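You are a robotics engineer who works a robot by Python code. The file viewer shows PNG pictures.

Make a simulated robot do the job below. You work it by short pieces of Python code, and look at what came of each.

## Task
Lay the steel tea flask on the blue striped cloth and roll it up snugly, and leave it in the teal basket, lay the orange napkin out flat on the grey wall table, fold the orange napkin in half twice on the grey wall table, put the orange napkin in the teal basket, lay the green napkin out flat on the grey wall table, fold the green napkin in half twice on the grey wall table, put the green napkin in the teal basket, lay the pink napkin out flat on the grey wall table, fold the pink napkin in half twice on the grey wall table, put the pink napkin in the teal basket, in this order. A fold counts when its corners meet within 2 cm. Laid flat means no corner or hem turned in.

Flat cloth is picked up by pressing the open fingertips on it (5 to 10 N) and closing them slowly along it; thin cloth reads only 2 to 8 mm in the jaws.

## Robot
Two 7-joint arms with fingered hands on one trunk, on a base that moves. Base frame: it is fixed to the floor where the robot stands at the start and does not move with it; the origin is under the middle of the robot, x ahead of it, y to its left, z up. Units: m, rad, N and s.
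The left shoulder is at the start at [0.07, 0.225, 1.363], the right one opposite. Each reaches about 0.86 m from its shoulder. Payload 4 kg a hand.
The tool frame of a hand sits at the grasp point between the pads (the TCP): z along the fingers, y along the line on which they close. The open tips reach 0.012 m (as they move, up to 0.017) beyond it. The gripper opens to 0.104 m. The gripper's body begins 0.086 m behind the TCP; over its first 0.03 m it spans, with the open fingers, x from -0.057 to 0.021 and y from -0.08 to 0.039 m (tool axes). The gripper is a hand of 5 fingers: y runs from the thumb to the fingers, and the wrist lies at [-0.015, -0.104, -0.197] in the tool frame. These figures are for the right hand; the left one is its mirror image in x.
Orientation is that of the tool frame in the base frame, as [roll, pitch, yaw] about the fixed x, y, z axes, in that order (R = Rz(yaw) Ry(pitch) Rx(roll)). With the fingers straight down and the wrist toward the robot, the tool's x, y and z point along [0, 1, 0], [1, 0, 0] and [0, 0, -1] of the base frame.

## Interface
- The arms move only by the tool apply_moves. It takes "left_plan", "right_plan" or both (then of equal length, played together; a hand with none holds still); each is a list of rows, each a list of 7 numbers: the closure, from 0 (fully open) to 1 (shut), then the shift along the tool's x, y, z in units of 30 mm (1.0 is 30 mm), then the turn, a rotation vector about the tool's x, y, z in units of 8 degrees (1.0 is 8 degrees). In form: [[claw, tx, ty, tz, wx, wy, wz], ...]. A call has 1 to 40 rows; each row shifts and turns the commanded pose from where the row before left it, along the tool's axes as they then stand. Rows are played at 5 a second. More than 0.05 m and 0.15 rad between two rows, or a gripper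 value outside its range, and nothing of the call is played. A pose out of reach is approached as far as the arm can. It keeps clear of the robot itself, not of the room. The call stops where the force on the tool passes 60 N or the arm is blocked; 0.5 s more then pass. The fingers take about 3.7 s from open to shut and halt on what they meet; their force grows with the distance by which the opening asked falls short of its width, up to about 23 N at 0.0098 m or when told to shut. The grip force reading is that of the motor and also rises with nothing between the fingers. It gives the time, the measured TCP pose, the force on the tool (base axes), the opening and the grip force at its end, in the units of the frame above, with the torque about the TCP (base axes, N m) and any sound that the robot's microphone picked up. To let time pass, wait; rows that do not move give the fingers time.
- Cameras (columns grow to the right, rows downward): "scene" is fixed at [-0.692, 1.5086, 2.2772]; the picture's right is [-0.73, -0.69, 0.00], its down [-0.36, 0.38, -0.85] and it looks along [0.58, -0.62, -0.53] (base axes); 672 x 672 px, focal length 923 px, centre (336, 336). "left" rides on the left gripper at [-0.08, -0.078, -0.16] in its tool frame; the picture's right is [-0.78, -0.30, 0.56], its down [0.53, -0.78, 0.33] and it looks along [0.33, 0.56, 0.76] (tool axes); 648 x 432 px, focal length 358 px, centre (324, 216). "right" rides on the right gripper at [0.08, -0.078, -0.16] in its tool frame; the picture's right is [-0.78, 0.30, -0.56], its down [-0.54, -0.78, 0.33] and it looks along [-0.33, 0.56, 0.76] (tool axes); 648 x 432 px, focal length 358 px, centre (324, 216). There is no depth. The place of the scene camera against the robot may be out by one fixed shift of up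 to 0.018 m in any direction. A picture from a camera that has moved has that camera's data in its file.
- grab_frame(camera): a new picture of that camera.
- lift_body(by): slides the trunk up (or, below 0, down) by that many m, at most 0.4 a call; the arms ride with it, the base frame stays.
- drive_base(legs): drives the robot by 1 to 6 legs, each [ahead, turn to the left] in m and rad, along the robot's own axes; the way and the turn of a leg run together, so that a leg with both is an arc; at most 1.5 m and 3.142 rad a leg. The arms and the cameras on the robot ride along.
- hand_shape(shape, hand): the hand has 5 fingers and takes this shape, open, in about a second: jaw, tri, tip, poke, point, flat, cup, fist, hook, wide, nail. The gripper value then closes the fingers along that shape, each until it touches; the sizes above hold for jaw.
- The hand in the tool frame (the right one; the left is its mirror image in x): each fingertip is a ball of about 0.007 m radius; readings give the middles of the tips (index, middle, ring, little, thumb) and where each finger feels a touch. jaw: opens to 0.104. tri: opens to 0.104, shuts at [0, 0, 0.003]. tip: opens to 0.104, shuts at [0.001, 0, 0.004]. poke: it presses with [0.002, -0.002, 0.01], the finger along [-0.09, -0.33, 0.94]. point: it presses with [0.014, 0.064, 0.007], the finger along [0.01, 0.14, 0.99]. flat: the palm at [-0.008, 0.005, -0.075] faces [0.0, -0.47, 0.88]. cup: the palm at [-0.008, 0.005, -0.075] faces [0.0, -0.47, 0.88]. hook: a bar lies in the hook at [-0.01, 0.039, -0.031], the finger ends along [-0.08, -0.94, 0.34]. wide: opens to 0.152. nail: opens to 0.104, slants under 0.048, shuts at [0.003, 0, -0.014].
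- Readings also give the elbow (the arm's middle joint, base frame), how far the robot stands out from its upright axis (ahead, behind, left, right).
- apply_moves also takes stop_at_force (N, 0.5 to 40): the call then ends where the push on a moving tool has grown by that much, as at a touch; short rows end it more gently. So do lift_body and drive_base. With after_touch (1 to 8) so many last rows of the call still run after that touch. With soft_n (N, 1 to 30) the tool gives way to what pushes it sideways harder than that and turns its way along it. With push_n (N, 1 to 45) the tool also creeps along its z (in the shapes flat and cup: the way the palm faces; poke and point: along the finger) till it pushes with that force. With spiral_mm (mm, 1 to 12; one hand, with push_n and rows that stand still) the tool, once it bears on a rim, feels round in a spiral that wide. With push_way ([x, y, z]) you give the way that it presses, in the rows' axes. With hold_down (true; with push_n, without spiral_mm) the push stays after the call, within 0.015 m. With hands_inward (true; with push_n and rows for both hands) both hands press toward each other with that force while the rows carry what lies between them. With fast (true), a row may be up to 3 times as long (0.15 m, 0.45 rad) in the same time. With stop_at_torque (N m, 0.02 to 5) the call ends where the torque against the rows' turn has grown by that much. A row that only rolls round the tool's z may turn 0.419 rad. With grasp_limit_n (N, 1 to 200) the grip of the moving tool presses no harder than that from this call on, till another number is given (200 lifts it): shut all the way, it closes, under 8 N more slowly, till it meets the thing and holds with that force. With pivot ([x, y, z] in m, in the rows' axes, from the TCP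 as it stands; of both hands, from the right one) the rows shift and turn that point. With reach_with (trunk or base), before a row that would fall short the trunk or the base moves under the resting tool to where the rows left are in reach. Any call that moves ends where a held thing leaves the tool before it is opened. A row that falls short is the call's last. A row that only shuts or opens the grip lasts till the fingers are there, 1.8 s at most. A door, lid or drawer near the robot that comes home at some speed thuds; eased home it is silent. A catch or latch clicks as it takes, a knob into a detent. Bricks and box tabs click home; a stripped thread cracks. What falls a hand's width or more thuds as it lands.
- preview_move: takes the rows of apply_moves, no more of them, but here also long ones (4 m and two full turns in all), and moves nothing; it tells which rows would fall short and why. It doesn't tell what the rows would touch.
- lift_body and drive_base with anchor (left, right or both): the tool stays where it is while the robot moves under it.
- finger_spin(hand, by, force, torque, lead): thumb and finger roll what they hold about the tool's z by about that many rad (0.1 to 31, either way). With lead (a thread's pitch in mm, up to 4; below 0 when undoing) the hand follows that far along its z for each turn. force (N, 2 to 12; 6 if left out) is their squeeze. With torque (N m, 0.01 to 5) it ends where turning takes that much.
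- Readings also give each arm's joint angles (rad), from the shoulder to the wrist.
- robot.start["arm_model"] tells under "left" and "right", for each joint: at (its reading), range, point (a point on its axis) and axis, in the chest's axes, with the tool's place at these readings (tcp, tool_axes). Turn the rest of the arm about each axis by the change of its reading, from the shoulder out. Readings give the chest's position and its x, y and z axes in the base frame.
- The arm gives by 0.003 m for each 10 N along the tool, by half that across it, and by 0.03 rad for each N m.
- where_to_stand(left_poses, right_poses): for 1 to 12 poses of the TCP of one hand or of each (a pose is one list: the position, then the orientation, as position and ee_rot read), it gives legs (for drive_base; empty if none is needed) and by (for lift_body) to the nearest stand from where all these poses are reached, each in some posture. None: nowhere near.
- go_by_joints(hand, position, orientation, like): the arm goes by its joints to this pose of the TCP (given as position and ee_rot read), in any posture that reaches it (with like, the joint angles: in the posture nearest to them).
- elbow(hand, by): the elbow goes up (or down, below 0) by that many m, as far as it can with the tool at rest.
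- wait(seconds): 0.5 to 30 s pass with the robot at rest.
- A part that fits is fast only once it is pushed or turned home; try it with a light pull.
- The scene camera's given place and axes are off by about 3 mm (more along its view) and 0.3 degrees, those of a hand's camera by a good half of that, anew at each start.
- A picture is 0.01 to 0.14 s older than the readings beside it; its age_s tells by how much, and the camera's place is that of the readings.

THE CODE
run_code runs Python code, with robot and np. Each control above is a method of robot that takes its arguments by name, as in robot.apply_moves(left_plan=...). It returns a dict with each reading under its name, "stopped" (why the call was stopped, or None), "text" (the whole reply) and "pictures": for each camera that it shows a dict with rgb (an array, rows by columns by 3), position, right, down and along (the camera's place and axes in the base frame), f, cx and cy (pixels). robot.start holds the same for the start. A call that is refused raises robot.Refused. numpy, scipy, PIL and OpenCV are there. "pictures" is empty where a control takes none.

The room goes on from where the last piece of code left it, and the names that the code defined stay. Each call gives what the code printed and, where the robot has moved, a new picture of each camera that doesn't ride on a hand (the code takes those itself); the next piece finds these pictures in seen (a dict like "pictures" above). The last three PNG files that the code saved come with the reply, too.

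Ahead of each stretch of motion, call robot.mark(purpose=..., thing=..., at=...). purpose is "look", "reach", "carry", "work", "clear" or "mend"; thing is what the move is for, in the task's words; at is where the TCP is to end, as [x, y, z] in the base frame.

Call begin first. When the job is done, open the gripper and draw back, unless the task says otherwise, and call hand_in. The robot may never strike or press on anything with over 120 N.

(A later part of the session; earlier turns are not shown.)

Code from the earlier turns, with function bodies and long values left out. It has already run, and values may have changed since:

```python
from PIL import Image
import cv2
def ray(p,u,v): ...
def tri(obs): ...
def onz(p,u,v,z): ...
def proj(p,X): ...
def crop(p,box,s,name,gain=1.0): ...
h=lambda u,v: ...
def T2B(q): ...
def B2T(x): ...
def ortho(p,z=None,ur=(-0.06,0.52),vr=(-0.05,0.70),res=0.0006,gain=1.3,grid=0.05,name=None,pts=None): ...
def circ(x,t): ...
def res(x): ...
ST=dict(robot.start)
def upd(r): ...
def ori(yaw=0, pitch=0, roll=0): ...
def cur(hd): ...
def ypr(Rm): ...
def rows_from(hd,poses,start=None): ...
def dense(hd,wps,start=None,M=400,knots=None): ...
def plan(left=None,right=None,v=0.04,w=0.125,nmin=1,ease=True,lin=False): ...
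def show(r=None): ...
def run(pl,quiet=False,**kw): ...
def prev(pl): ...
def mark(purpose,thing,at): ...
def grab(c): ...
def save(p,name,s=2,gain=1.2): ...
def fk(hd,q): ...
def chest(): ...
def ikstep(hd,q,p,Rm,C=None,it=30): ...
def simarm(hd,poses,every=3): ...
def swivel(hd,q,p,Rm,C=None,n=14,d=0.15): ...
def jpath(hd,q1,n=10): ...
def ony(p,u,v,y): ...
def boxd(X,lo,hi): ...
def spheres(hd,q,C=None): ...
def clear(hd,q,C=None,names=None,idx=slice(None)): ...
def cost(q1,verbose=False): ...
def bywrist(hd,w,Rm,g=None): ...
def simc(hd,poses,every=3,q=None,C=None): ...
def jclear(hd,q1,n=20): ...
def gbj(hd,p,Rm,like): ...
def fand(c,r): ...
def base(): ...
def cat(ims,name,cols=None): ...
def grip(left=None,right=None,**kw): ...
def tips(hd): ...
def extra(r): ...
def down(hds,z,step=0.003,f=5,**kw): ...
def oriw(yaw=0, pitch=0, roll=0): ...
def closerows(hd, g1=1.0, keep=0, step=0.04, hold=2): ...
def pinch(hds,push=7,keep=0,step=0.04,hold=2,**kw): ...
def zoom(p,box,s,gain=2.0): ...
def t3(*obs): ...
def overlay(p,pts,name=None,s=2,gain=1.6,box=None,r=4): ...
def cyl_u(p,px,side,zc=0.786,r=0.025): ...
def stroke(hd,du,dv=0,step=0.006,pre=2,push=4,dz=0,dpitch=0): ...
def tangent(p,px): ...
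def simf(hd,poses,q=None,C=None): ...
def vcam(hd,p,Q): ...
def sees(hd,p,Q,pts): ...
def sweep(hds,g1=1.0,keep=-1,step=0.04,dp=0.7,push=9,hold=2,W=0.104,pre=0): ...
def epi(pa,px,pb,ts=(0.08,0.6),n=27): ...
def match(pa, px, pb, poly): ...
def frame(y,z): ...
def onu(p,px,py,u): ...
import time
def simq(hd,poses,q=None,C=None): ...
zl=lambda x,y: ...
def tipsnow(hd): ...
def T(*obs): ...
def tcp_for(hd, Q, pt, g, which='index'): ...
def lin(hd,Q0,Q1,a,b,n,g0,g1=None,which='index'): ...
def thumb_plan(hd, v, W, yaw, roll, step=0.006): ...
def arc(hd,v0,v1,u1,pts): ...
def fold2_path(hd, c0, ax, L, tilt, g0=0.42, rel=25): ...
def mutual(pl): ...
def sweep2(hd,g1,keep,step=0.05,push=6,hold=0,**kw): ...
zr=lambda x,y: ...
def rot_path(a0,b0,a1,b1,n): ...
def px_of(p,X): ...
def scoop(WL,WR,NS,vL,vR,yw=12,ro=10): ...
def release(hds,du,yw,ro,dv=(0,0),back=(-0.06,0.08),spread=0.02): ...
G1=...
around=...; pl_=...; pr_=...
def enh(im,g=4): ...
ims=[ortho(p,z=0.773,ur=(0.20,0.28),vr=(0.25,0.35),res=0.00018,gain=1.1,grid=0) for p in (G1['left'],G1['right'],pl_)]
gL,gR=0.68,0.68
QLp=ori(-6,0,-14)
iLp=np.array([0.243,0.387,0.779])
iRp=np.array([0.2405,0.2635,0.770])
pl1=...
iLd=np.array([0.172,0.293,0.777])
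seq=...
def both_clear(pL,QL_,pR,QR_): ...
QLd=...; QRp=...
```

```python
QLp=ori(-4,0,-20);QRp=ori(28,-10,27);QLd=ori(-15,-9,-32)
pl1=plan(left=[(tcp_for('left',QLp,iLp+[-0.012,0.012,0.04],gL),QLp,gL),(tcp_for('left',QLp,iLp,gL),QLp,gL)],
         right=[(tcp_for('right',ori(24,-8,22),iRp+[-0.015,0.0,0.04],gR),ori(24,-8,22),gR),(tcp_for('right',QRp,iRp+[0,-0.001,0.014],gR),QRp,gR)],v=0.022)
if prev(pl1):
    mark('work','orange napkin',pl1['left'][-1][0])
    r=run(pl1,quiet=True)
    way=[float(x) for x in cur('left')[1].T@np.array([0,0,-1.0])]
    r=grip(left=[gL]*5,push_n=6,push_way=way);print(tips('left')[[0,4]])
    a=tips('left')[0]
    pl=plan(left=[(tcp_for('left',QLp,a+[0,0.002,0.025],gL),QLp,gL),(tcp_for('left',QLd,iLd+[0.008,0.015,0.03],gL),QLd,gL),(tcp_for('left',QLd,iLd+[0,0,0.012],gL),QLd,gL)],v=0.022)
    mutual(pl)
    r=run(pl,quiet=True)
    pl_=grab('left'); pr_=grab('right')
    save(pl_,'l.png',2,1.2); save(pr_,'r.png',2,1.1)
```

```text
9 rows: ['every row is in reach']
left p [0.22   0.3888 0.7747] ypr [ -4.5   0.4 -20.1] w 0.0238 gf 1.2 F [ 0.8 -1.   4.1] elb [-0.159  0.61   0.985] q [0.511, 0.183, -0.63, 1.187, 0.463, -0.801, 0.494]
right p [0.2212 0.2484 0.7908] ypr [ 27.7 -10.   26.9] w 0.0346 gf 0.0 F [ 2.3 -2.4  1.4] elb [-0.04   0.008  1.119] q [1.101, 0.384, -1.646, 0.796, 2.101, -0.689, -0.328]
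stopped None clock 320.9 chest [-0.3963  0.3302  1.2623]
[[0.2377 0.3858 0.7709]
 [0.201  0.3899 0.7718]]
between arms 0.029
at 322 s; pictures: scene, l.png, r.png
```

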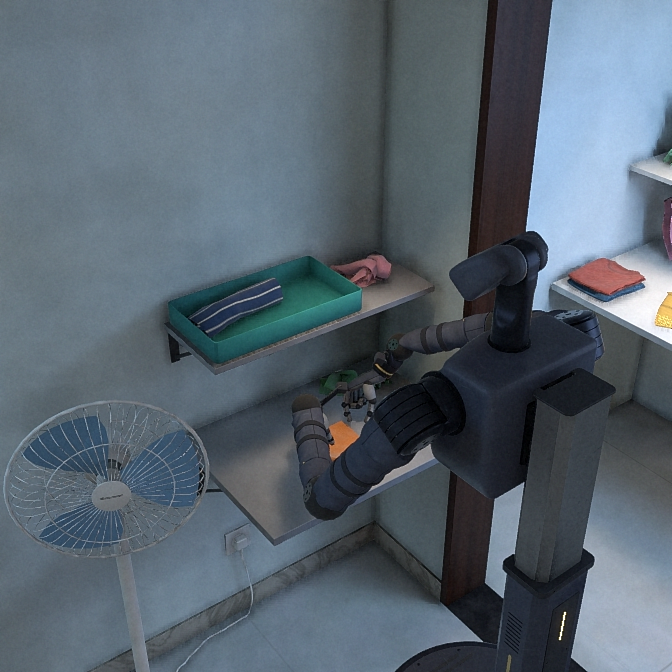

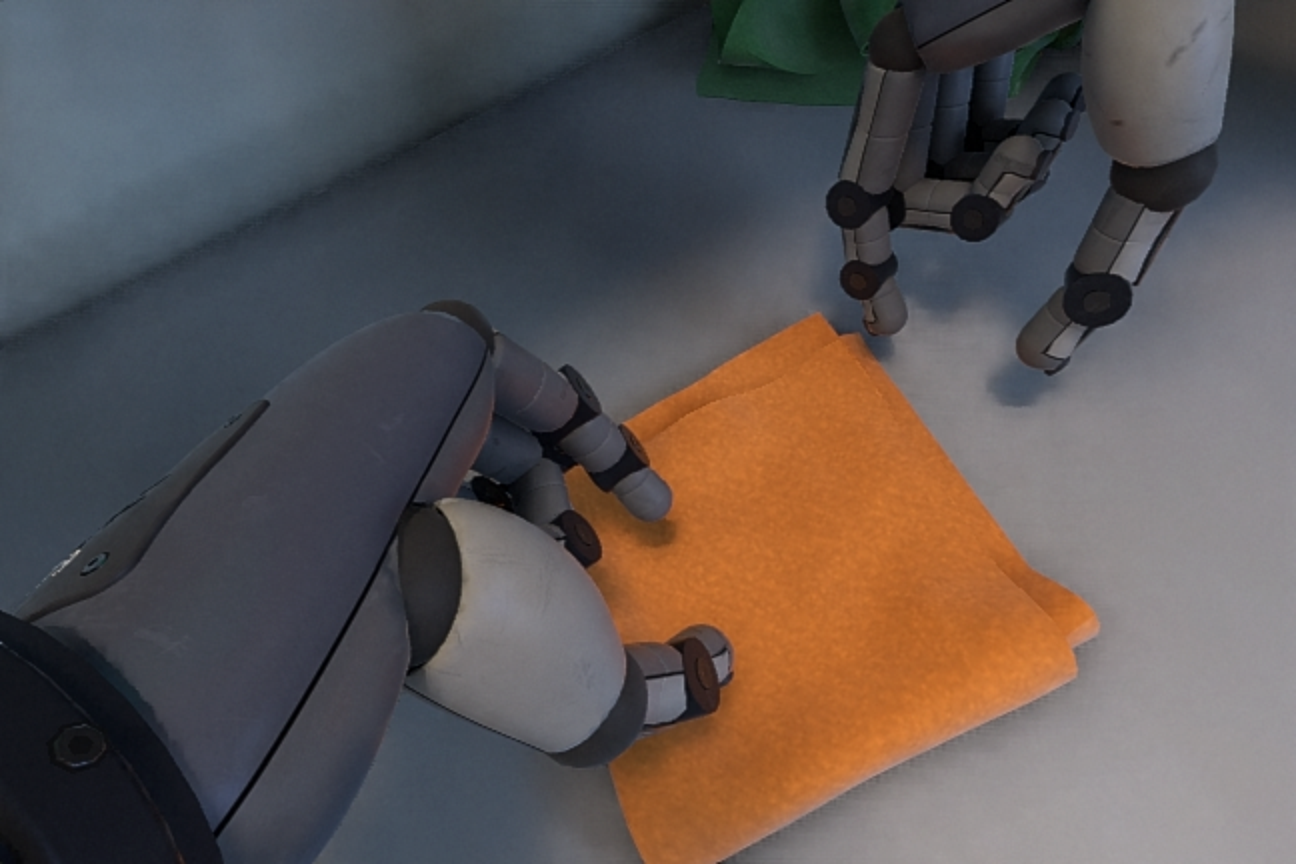

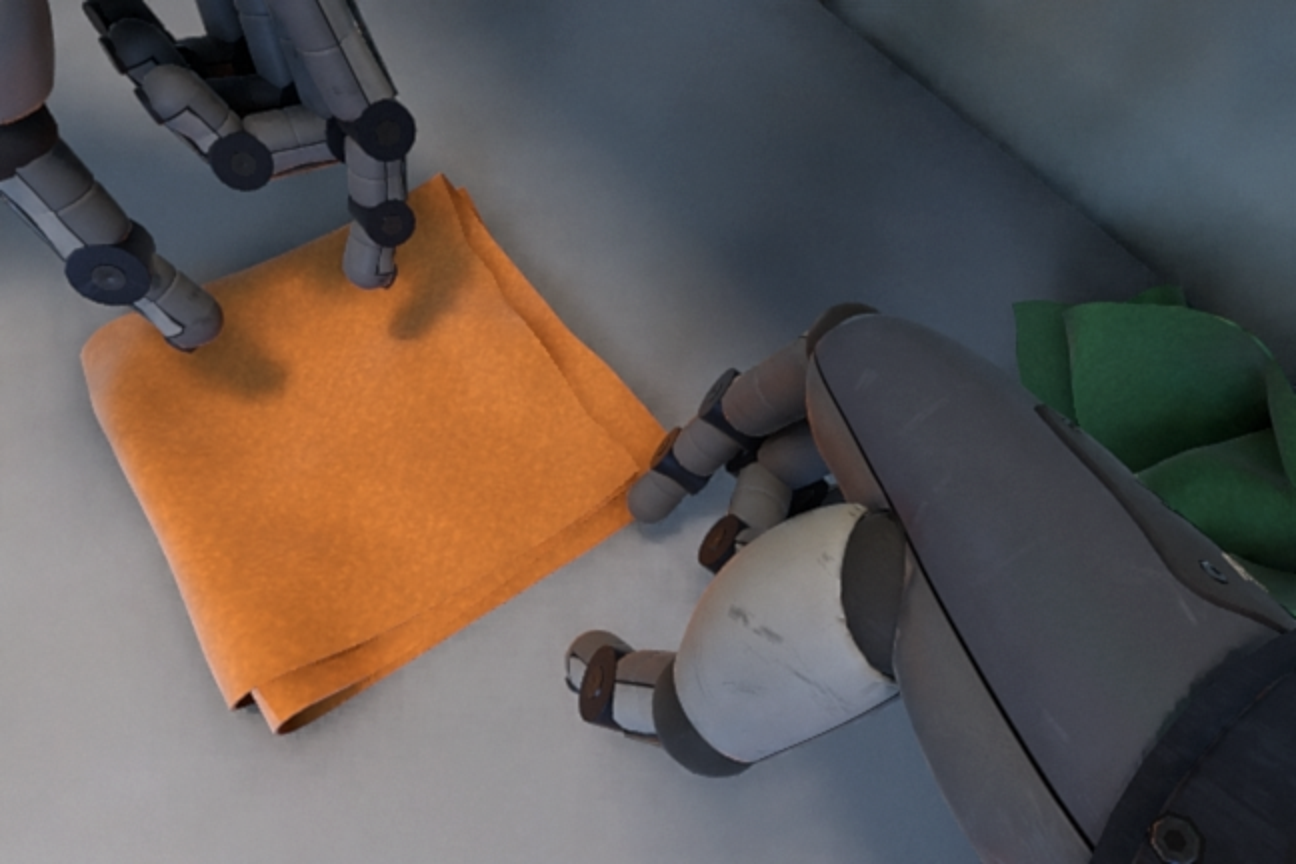

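```python
show();print(r['stopped'])
G3={'left':pl_,'right':pr_}
cat([zoom(pl_,(370,145,460,215),9,1.6),zoom(pr_,(195,75,285,145),9,1.6),zoom(pr_,(265,195,355,275),8,1.6),enh(zoom(pl_,(370,145,460,215),9,1.6))],'z.png',2)
```

```text
left p [0.1926 0.3711 0.8062] ypr [ -8.   -4.3 -24.6] w 0.0336 gf 0.0 F [-0.3 -0.1  0.3] elb [-0.16   0.622  0.987] q [0.511, 0.218, -0.627, 1.307, 0.63, -0.942, 0.431]
right p [0.2217 0.2486 0.7906] ypr [ 27.7 -10.   26.9] w 0.0346 gf 0.1 F [ 0.9 -2.1  1.5] elb [-0.039  0.009  1.119] q [1.101, 0.384, -1.646, 0.794, 2.101, -0.689, -0.33]
stopped stopped in row 4 (left hand): the held thing left the tool; the commanded pose is now the measured one clock 322.2 chest [-0.3959  0.3303  1.2622]
stopped in row 4 (left hand): the held thing left the tool; the commanded pose is now the measured one
at 322 s; pictures: z.png
```

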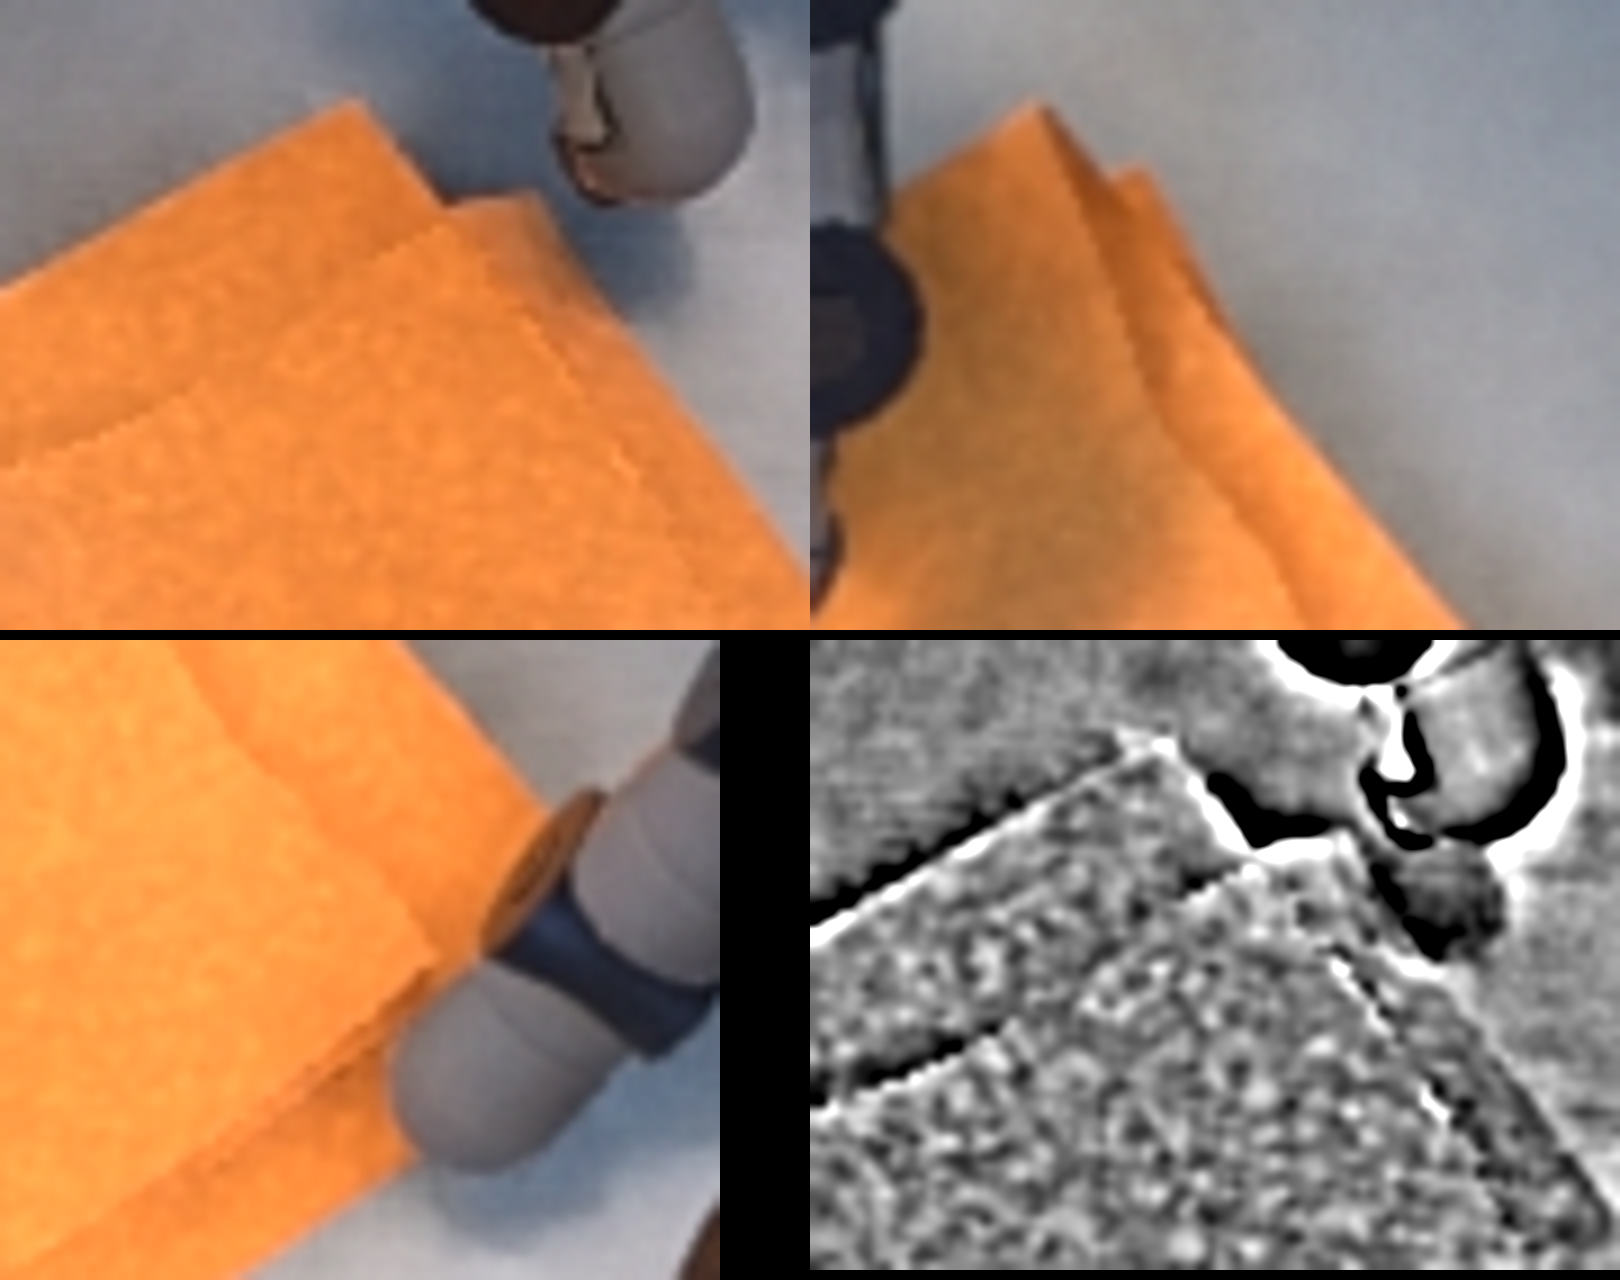

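```python
print('C',T((pr_,320,234.4),(pl_,419.5,169.7)));print('B',B2T(onz(pl_,370+355/9,145+100/9,0.767)),'A',B2T(onz(pl_,370+535/9,145+193/9,0.7625)))
iLd=np.array([0.185,0.292,0.7735]);iRp=np.array([0.2405,0.2645,0.770])
pl=plan(left=[(tcp_for('left',QLd,iLd+[0.004,0.012,0.025],gL),QLd,gL),(tcp_for('left',QLd,iLd,gL),QLd,gL)],right=[(tcp_for('right',QRp,iRp+[0,0,0.008],gR),QRp,gR),(tcp_for('right',QRp,iRp+[0,0,-0.0025],gR),QRp,gR)],v=0.018)
mutual(pl)
mark('work','orange napkin',pl['left'][-1][0])
r=run(pl);extra(r);print(tips('left')[0],tips('right')[0])
```

```text
C (array([0.2469, 0.2747, 0.7691]), array([0.0003, 0.0003]))
B [0.2628 0.2726 0.767 ] A [0.2492 0.264  0.7625]
between arms 0.023
left p [0.1641 0.3015 0.7801] ypr [-15.2  -9.  -31.9] w 0.0336 gf 0.1 F [-0.7  0.2 -0.2] elb [-0.147  0.582  0.989] q [0.548, 0.099, -0.663, 1.103, 0.85, -0.913, 0.211]
right p [0.2227 0.2507 0.7759] ypr [27.8 -9.8 27. ] w 0.0344 gf 0.1 F [ 0.  -2.8  5.3] elb [-0.041  0.022  1.108] q [1.066, 0.342, -1.613, 0.712, 2.114, -0.7, -0.391]
stopped None clock 324.1 chest [-0.3961  0.3302  1.2623]
 err left [ 0.0001 -0.0002  0.0004] 0.2
 err right [ 0.0006 -0.0001  0.0016] 0.4
['left_ft_torque: [-0.21, -0.1, 0.14]', 'left_shape: tip', 'left_fingertips: [[-0.0003, 0.0238, 0.0041], [0.0086, -0.0039, -0.0477], [0.0252, -0.0063, -0.0547], [0.0369, -0.0081, -0.0617], [0.0, -0.0251, 0.0032]]', 'right_ft_torque: [0.01, 0.06, 0.03]', 'right_shape: tip', 'right_fingertips: [[0.0012, 0.0232, 0.004], [-0.009, -0.004, -0.0462], [-0.0245, -0.0071, -0.0552], [-0.037, -0.0075, -0.0616], [0.0004, -0.0249, 0.0029]]', 'right_touch: [[-0.0052, 0.0243, 0.0113], -, -, -, -]']
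[0.185  0.2912 0.7737] [0.2402 0.2652 0.7694]
at 324 s; pictures: scene
```

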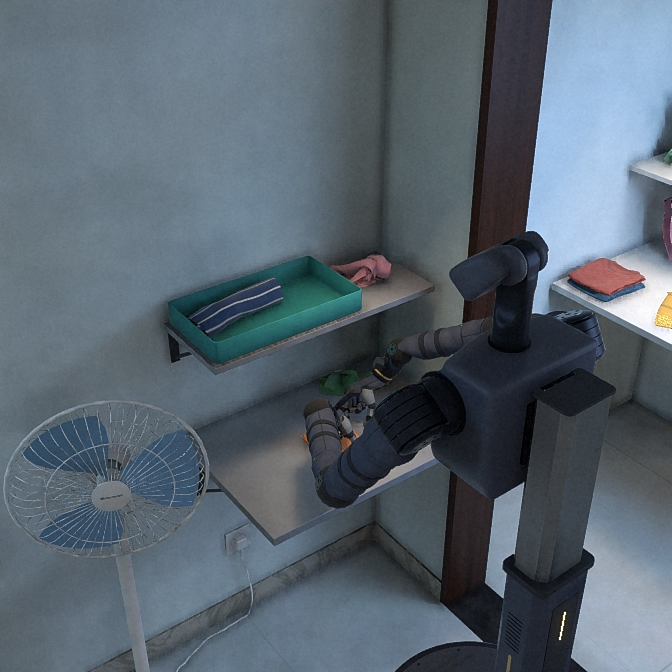

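```python
pl_=grab('left');pr_=grab('right')
o=ortho(pr_,z=0.767,ur=(0.10,0.28),vr=(0.24,0.34),res=0.0002,gain=1.4,grid=0.01);o2=ortho(pl_,z=0.767,ur=(0.10,0.28),vr=(0.24,0.34),res=0.0002,gain=1.4,grid=0.01)
cat([o2,o,enh(ortho(pr_,z=0.767,ur=(0.10,0.28),vr=(0.24,0.34),res=0.0002,gain=1.4,grid=0))],'o.png')
```

```text
at 324 s; pictures: o.png
```

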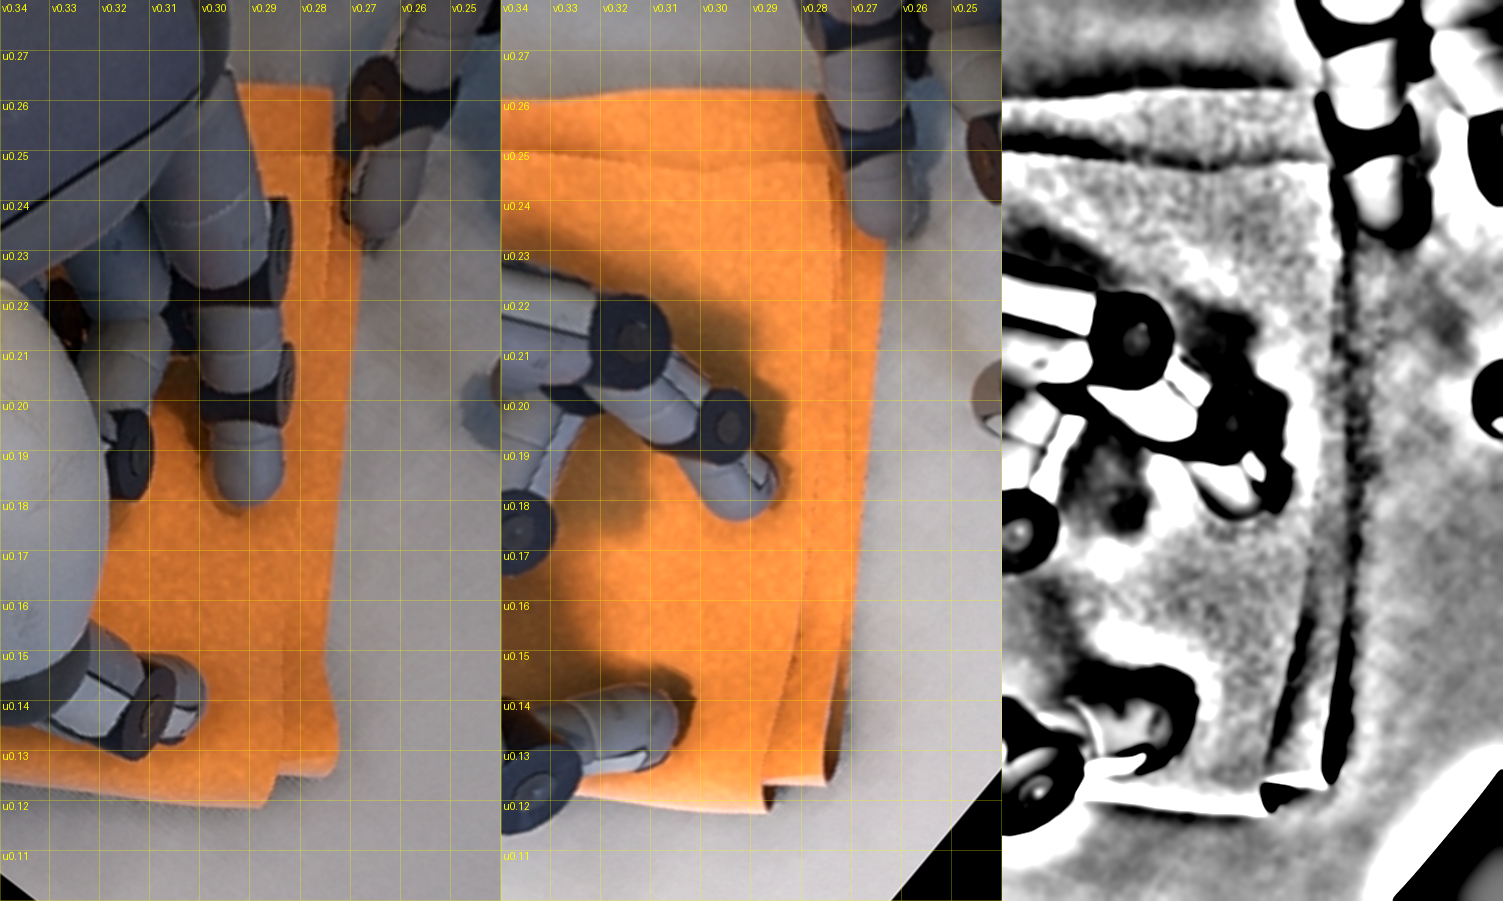

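```python
a=tips('left')[0];b=np.array([0.160,0.2762,0.7692])
pl={'left':lin('left',QLd,QLd,a,b+[0.004,0.002,0.008],3,gL)+lin('left',QLd,QLd,b+[0.004,0.002,0.008],b,2,gL)+lin('left',QLd,QLd,b,b,1,gL)+lin('left',QLd,QLd,b,b+[-0.008,0,0],3,gL)}
mutual(pl)
r=run(pl);extra(r);print(tips('left')[0],tips('right')[0])
pl_=grab('left');pr_=grab('right')
o=ortho(pr_,z=0.767,ur=(0.10,0.28),vr=(0.24,0.34),res=0.0002,gain=1.4,grid=0.01);o2=ortho(pl_,z=0.767,ur=(0.10,0.28),vr=(0.24,0.34),res=0.0002,gain=1.4,grid=0.01)
cat([o2,o],'o.png')
```

```text
between arms 0.021
left p [0.1311 0.2861 0.7759] ypr [-14.9  -8.7 -31.9] w 0.034 gf 0.0 F [ 2.  -0.8  2.3] elb [-0.172  0.586  0.974] q [0.459, 0.112, -0.686, 1.237, 0.756, -0.911, 0.312]
right p [0.2222 0.2506 0.7763] ypr [27.8 -9.8 27. ] w 0.0333 gf 0.1 F [ 0.7 -2.5  6.3] elb [-0.041  0.021  1.108] q [1.066, 0.344, -1.613, 0.714, 2.114, -0.7, -0.391]
stopped None clock 326.4 chest [-0.3966  0.3302  1.2622]
 err left [0.0001 0.0002 0.0005] 0.3
['left_ft_torque: [-0.1, 0.01, -0.14]', 'left_shape: tip', 'left_fingertips: [[-0.0003, 0.0238, 0.0041], [0.0086, -0.0039, -0.0477], [0.0252, -0.0063, -0.0547], [0.0369, -0.0081, -0.0617], [0.0, -0.0251, 0.0032]]', 'right_ft_torque: [-0.14, 0.21, -0.02]', 'right_shape: tip', 'right_fingertips: [[0.0012, 0.0232, 0.004], [-0.009, -0.004, -0.0462], [-0.0245, -0.0071, -0.0552], [-0.037, -0.0075, -0.0616], [0.0004, -0.0249, 0.0029]]', 'right_touch: [[-0.0044, 0.025, 0.0102], -, -, -, -]']
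[0.1521 0.276  0.7695] [0.2397 0.2651 0.7698]
at 326 s; pictures: scene, o.png
```

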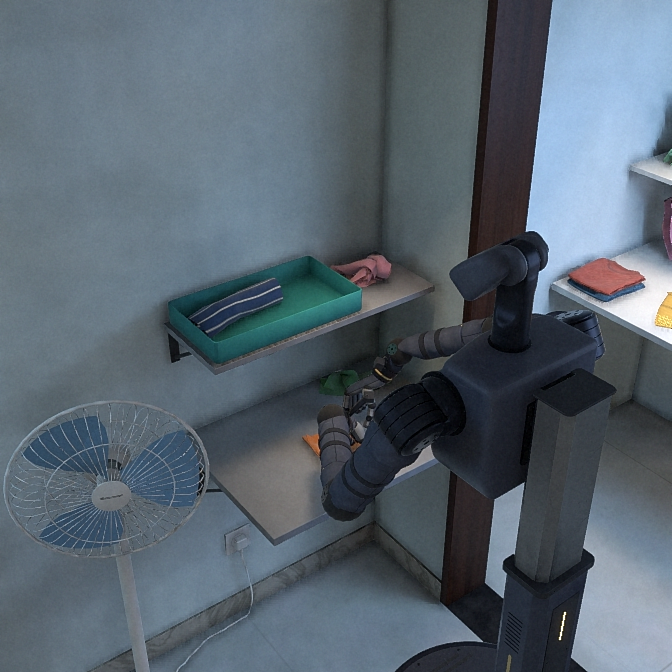

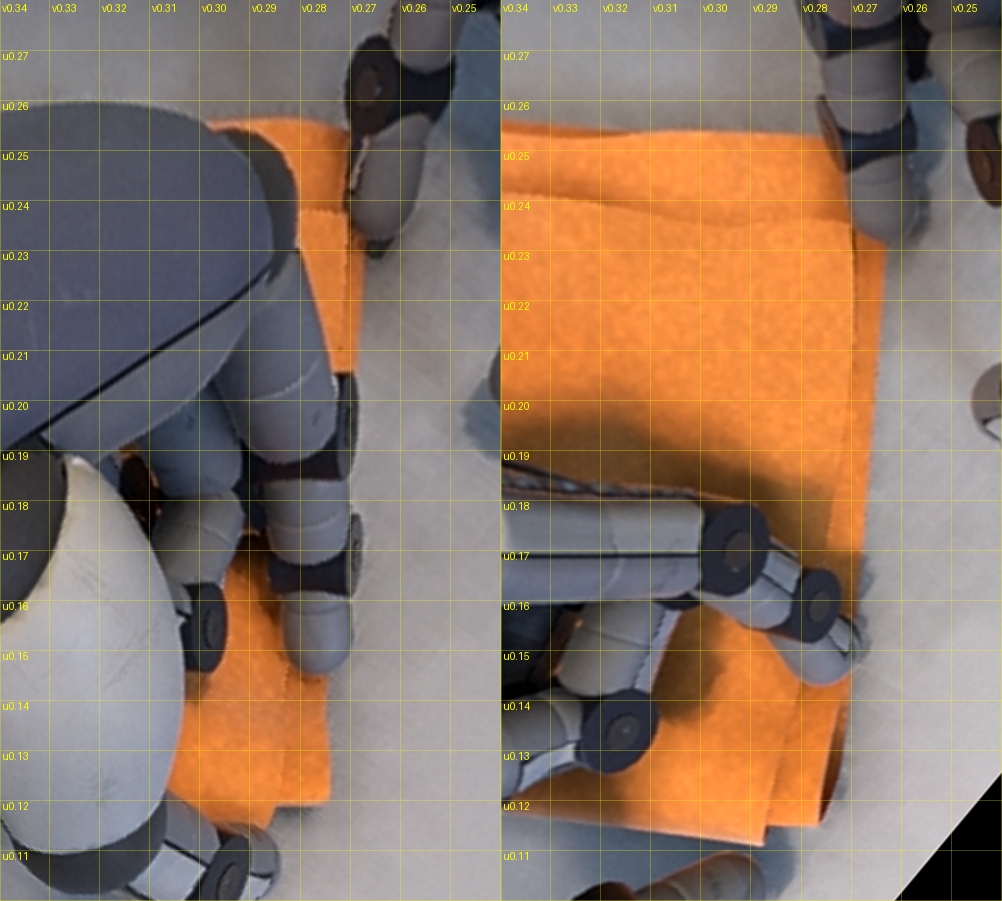

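```python
aL=tips('left')[0];aR=tips('right')[0];QRs=ori(6,-9,6);iRs=np.array([0.150,0.343,0.773])
pl=plan(left=[(tcp_for('left',QLd,aL+[0,0.004,0.03],gL),QLd,gL),((0.09,0.42,0.85),ori(-25,3,-22),0.6),((0.06,0.49,0.865),ori(-33,10,-15),0.5),((0.05,0.51,0.87),ori(-36,12,-14),0.5)],
        right=[(tcp_for('right',QRp,aR+[0,-0.002,0.03],gR),QRp,gR),(tcp_for('right',ori(18,-9,17),(0.20,0.29,0.825),gR),ori(18,-9,17),gR),(tcp_for('right',QRs,iRs+[0.006,-0.008,0.045],gR),QRs,gR),(tcp_for('right',QRs,iRs+[0,0,0.028],gR),QRs,gR)],v=0.025)
mutual(pl)
for hd in pl:
    Qs,e,elb,mn=simq(hd,pl[hd]);print(hd,e,np.round(Qs[-1],2),np.round(elb,2),mn)
if prev(pl):
    mark('reach','orange napkin',tcp_for('right',QRs,iRs,gR))
    r=run(pl);time.sleep(0.5)
    pl_=grab('left'); pr_=grab('right');G4={'left':pl_,'right':pr_}
    cat([ortho(pl_,z=0.768,ur=(0.07,0.31),vr=(0.22,0.46),res=0.0003,gain=1.2,grid=0.02),ortho(pr_,z=0.768,ur=(0.07,0.31),vr=(0.22,0.46),res=0.0003,gain=1.1,grid=0.02)],'o.png')
```

```text
between arms 0.03
left 0.00014188693707410262 [ 0.11  0.83 -0.47  1.95  1.08 -0.76 -0.07] [-0.3   0.8   1.04] {'wall': 0.285, 'back': 0.237, 'shelf': 0.119, 'basket': 0.139, 'table': -0.001, 'fan': 0.093}
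right 0.00019260313364035617 [ 1.43  0.22 -2.19  1.5   0.82 -0.78  1.74] [-0.01  0.06  1.21] {'wall': 0.041, 'back': 0.143, 'shelf': 0.034, 'basket': 0.08, 'table': 0.002, 'fan': 0.349}
13 rows: ['every row is in reach']
left p [0.0504 0.5106 0.8693] ypr [-35.8  11.6 -14. ] w 0.0511 gf 0.1 F [ 0.6 -0.7 -0.4] elb [-0.293  0.807  1.049] q [0.126, 0.883, -0.527, 1.976, 1.068, -0.717, -0.016]
right p [0.1268 0.3399 0.807 ] ypr [ 6.4 -9.   6.1] w 0.0359 gf 0.1 F [ 1.6 -0.9  2.6] elb [-0.006  0.042  1.184] q [1.354, 0.276, -2.073, 1.527, 0.757, -0.855, 1.67]
stopped None clock 329.4 chest [-0.3957  0.3303  1.2624]
 err left [ 0.0004  0.0006 -0.0007] 0.5
 err right [-0.0006  0.     -0.0012] 0.4
at 329 s; pictures: scene, o.png
```

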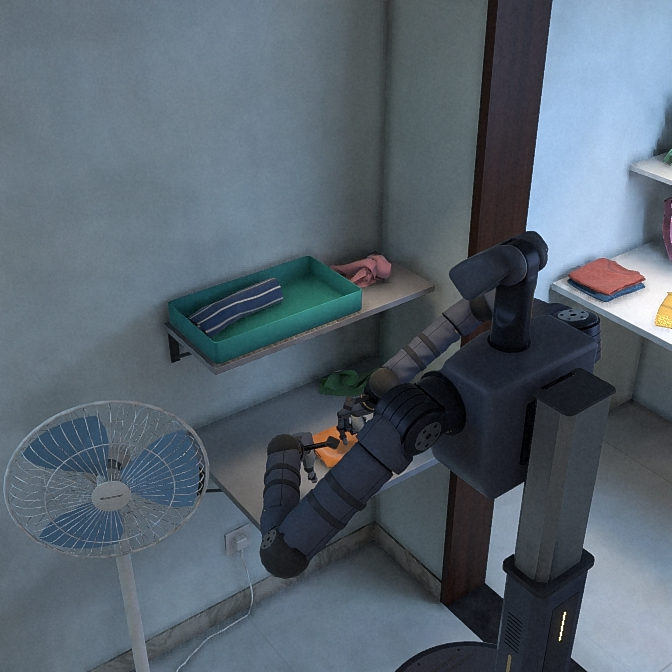

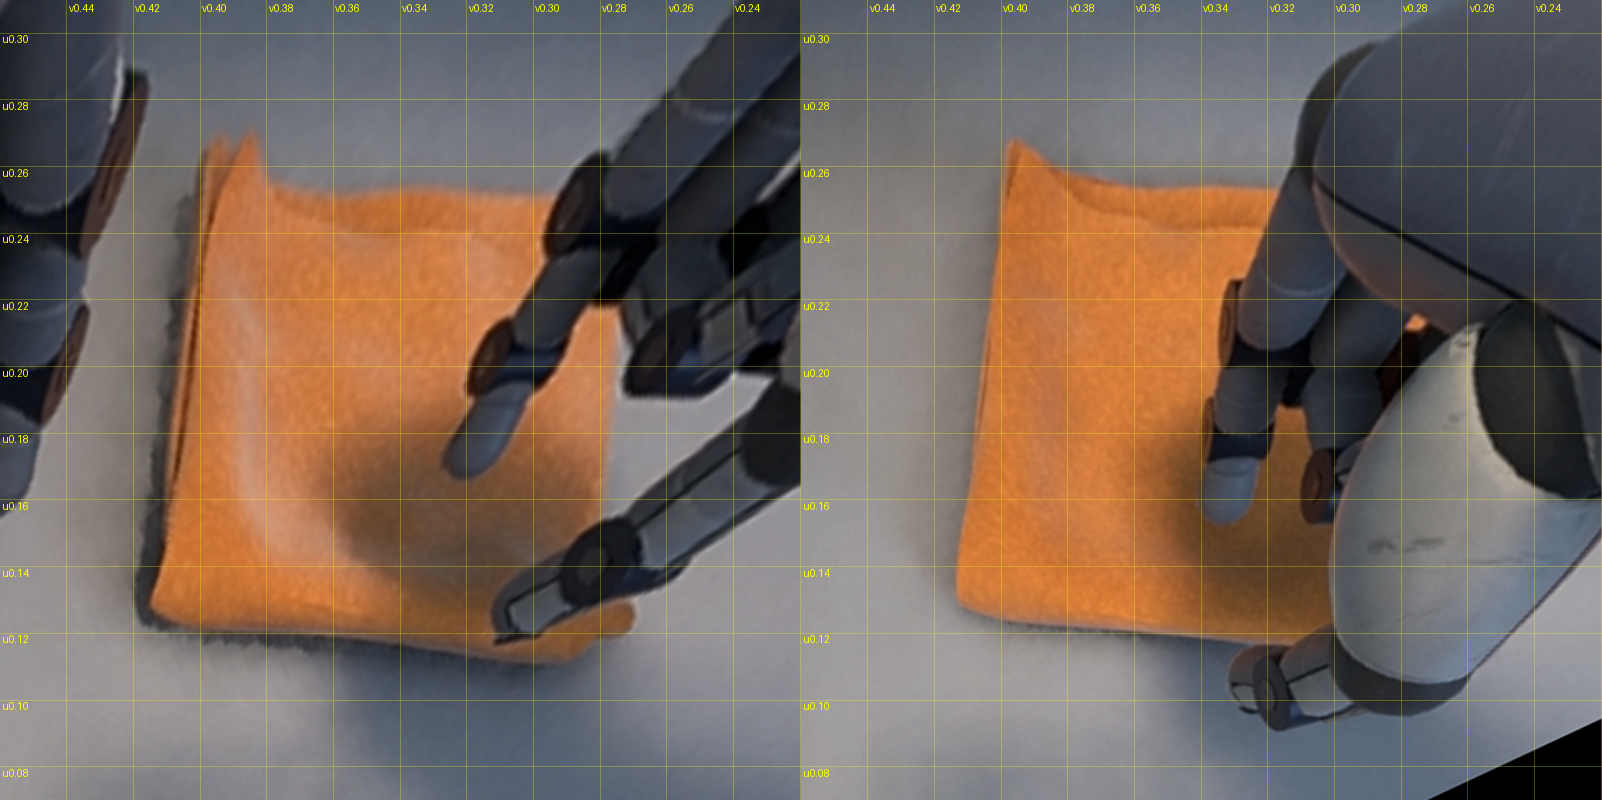

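```python
upd(robot.wait(seconds=1.0))
a=tips('right')[0];b=np.array([0.151,0.343,0.7715])
r=run({'right':lin('right',QRs,QRs,a,b,3,gR)},quiet=True)
p,Qc=cur('right');n=10;st=np.ones(n);st[0]=st[-1]=0.5;ss=np.cumsum(st)/st.sum();d=np.array([0.005-tips('right')[0][0],0,0])
mark('carry','orange napkin',p+d)
r=run({'right':[(p,Qc,gR)]*2+[(p+d*s,Qc,gR) for s in ss]},push_n=7);extra(r);print(tips('right')[0])
pl_=grab('left'); pr_=grab('right');G5={'left':pl_,'right':pr_}
cat([ortho(pl_,z=0.768,ur=(-0.06,0.18),vr=(0.22,0.46),res=0.0003,gain=1.2,grid=0.02),ortho(pr_,z=0.768,ur=(-0.06,0.18),vr=(0.22,0.46),res=0.0003,gain=1.1,grid=0.02)],'o.png')
Sx=grab('scene');ortho(Sx,z=1.125,ur=(0.18,0.52),vr=(0.0,0.70),res=0.0005,gain=1.4,name='b.png')
```

```text
left p [0.0505 0.5101 0.8691] ypr [-35.9  11.8 -14.1] w 0.0511 gf 0.1 F [ 0.6 -0.4  0.1] elb [-0.294  0.807  1.049] q [0.124, 0.883, -0.527, 1.974, 1.07, -0.71, -0.019]
right p [-0.0167  0.34    0.7771] ypr [ 5.8 -9.1  5.7] w 0.0359 gf 0.0 F [ 1.6 -3.1  1.9] elb [-0.033  0.023  1.122] q [1.143, 0.335, -2.063, 1.88, 0.4, -1.183, 1.951]
stopped None clock 334.4 chest [-0.3959  0.3305  1.2624]
 err right [ 0.0004  0.0009 -0.0005] 0.3
['left_ft_torque: [-0.07, -0.07, -0.06]', 'left_shape: tip', 'left_fingertips: [[0.0, 0.0321, 0.0045], [0.0086, -0.0039, -0.0477], [0.0252, -0.0063, -0.0547], [0.0369, -0.0081, -0.0617], [0.0002, -0.0335, 0.0025]]', 'right_ft_torque: [0.28, 0.28, 0.24]', 'right_shape: tip', 'right_fingertips: [[-0.0005, 0.0232, 0.0037], [-0.009, -0.004, -0.0462], [-0.0245, -0.0071, -0.0552], [-0.037, -0.0075, -0.0616], [0.0004, -0.0249, 0.0029]]']
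[0.0054 0.3426 0.7697]
at 334 s; pictures: scene, o.png, b.png
```

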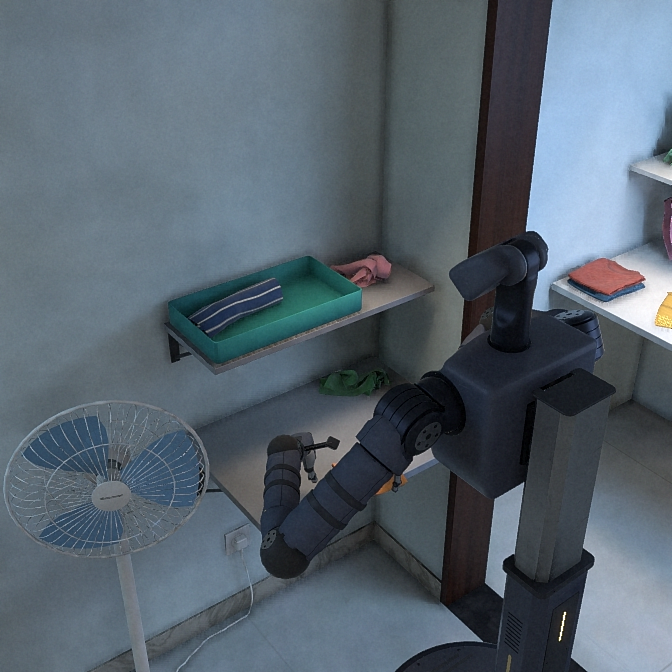

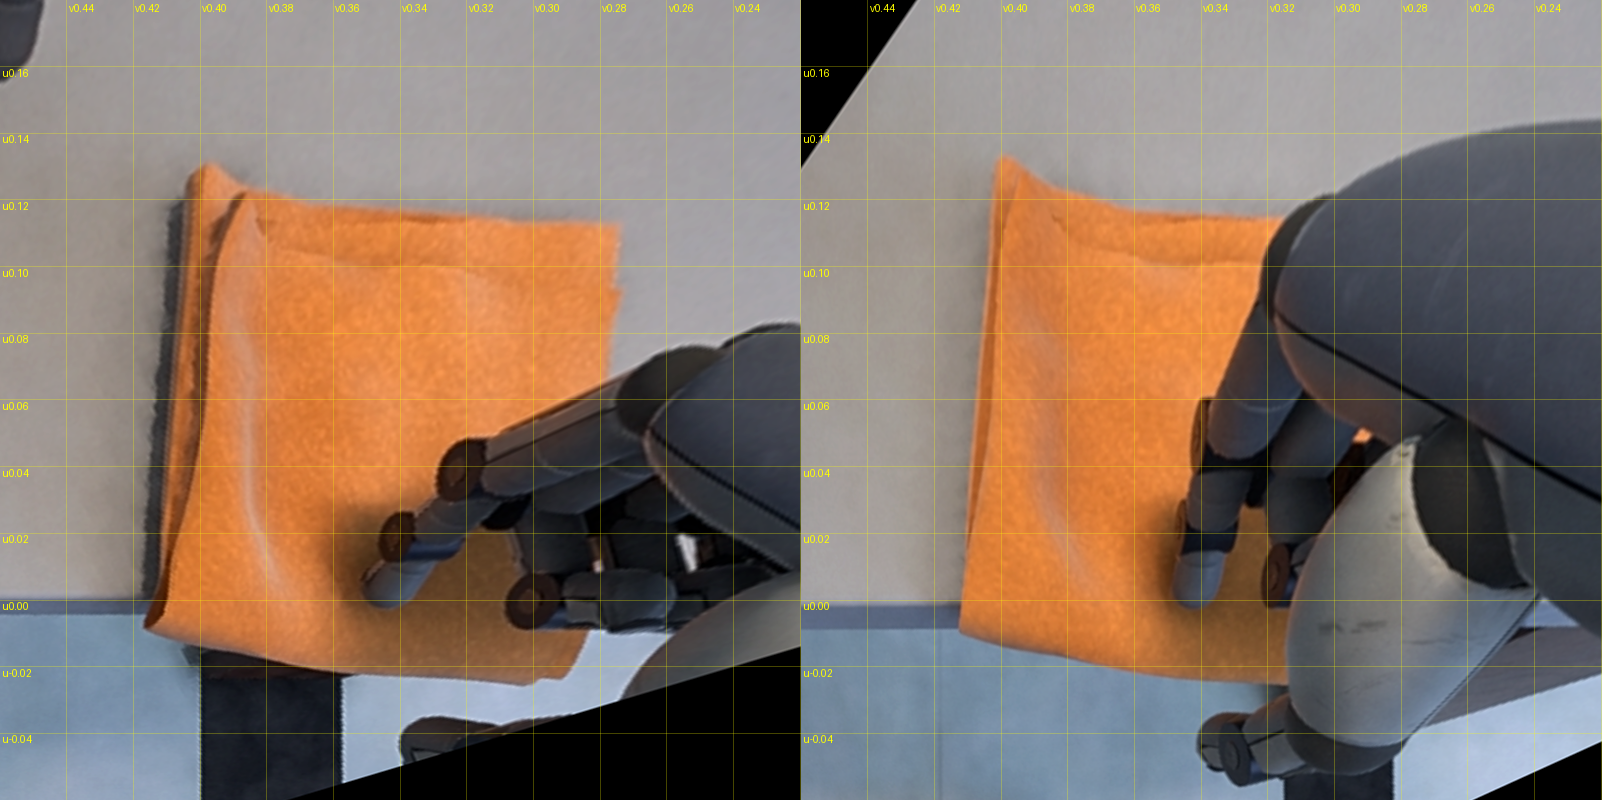

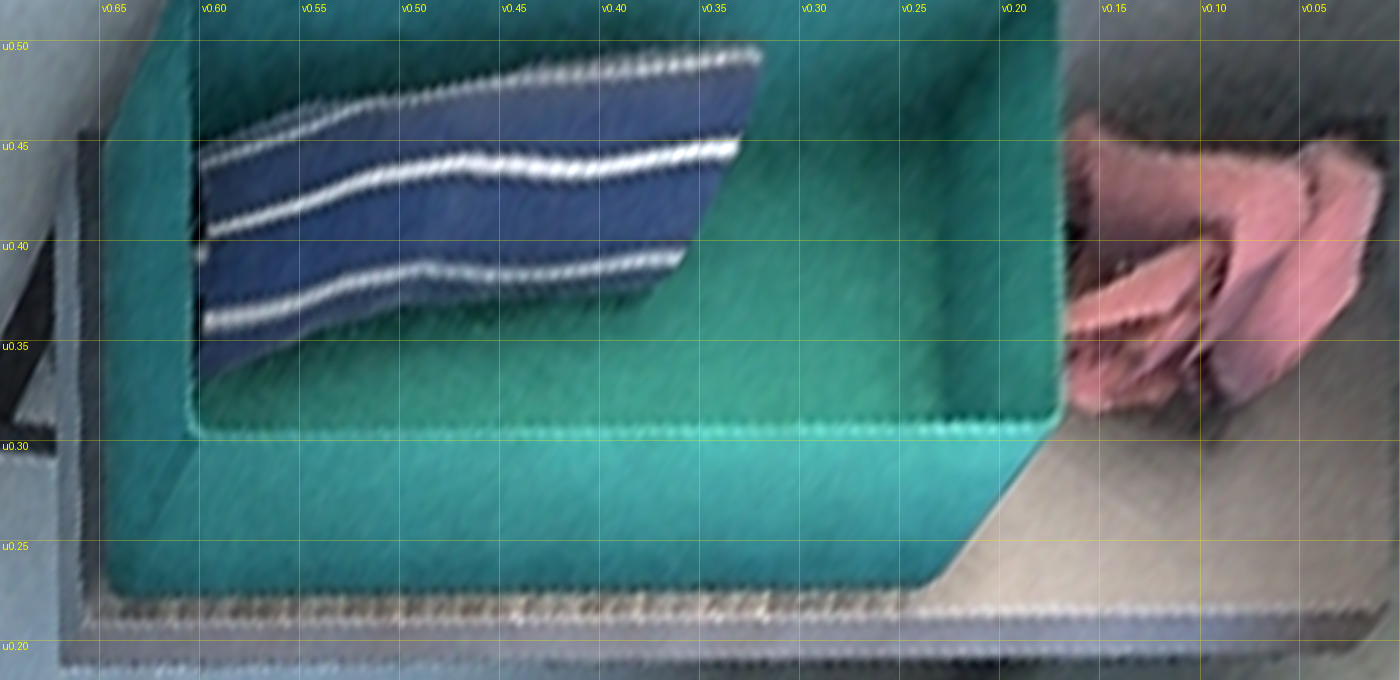

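```python
z1=around(pl_,(0.10,0.28,0.768),40,10,1.3)
cat([z1,enh(z1)],'z.png')
save(pl_,'l.png',2,1.2)
```

```text
box 440 98 10
at 334 s; pictures: z.png, l.png
```

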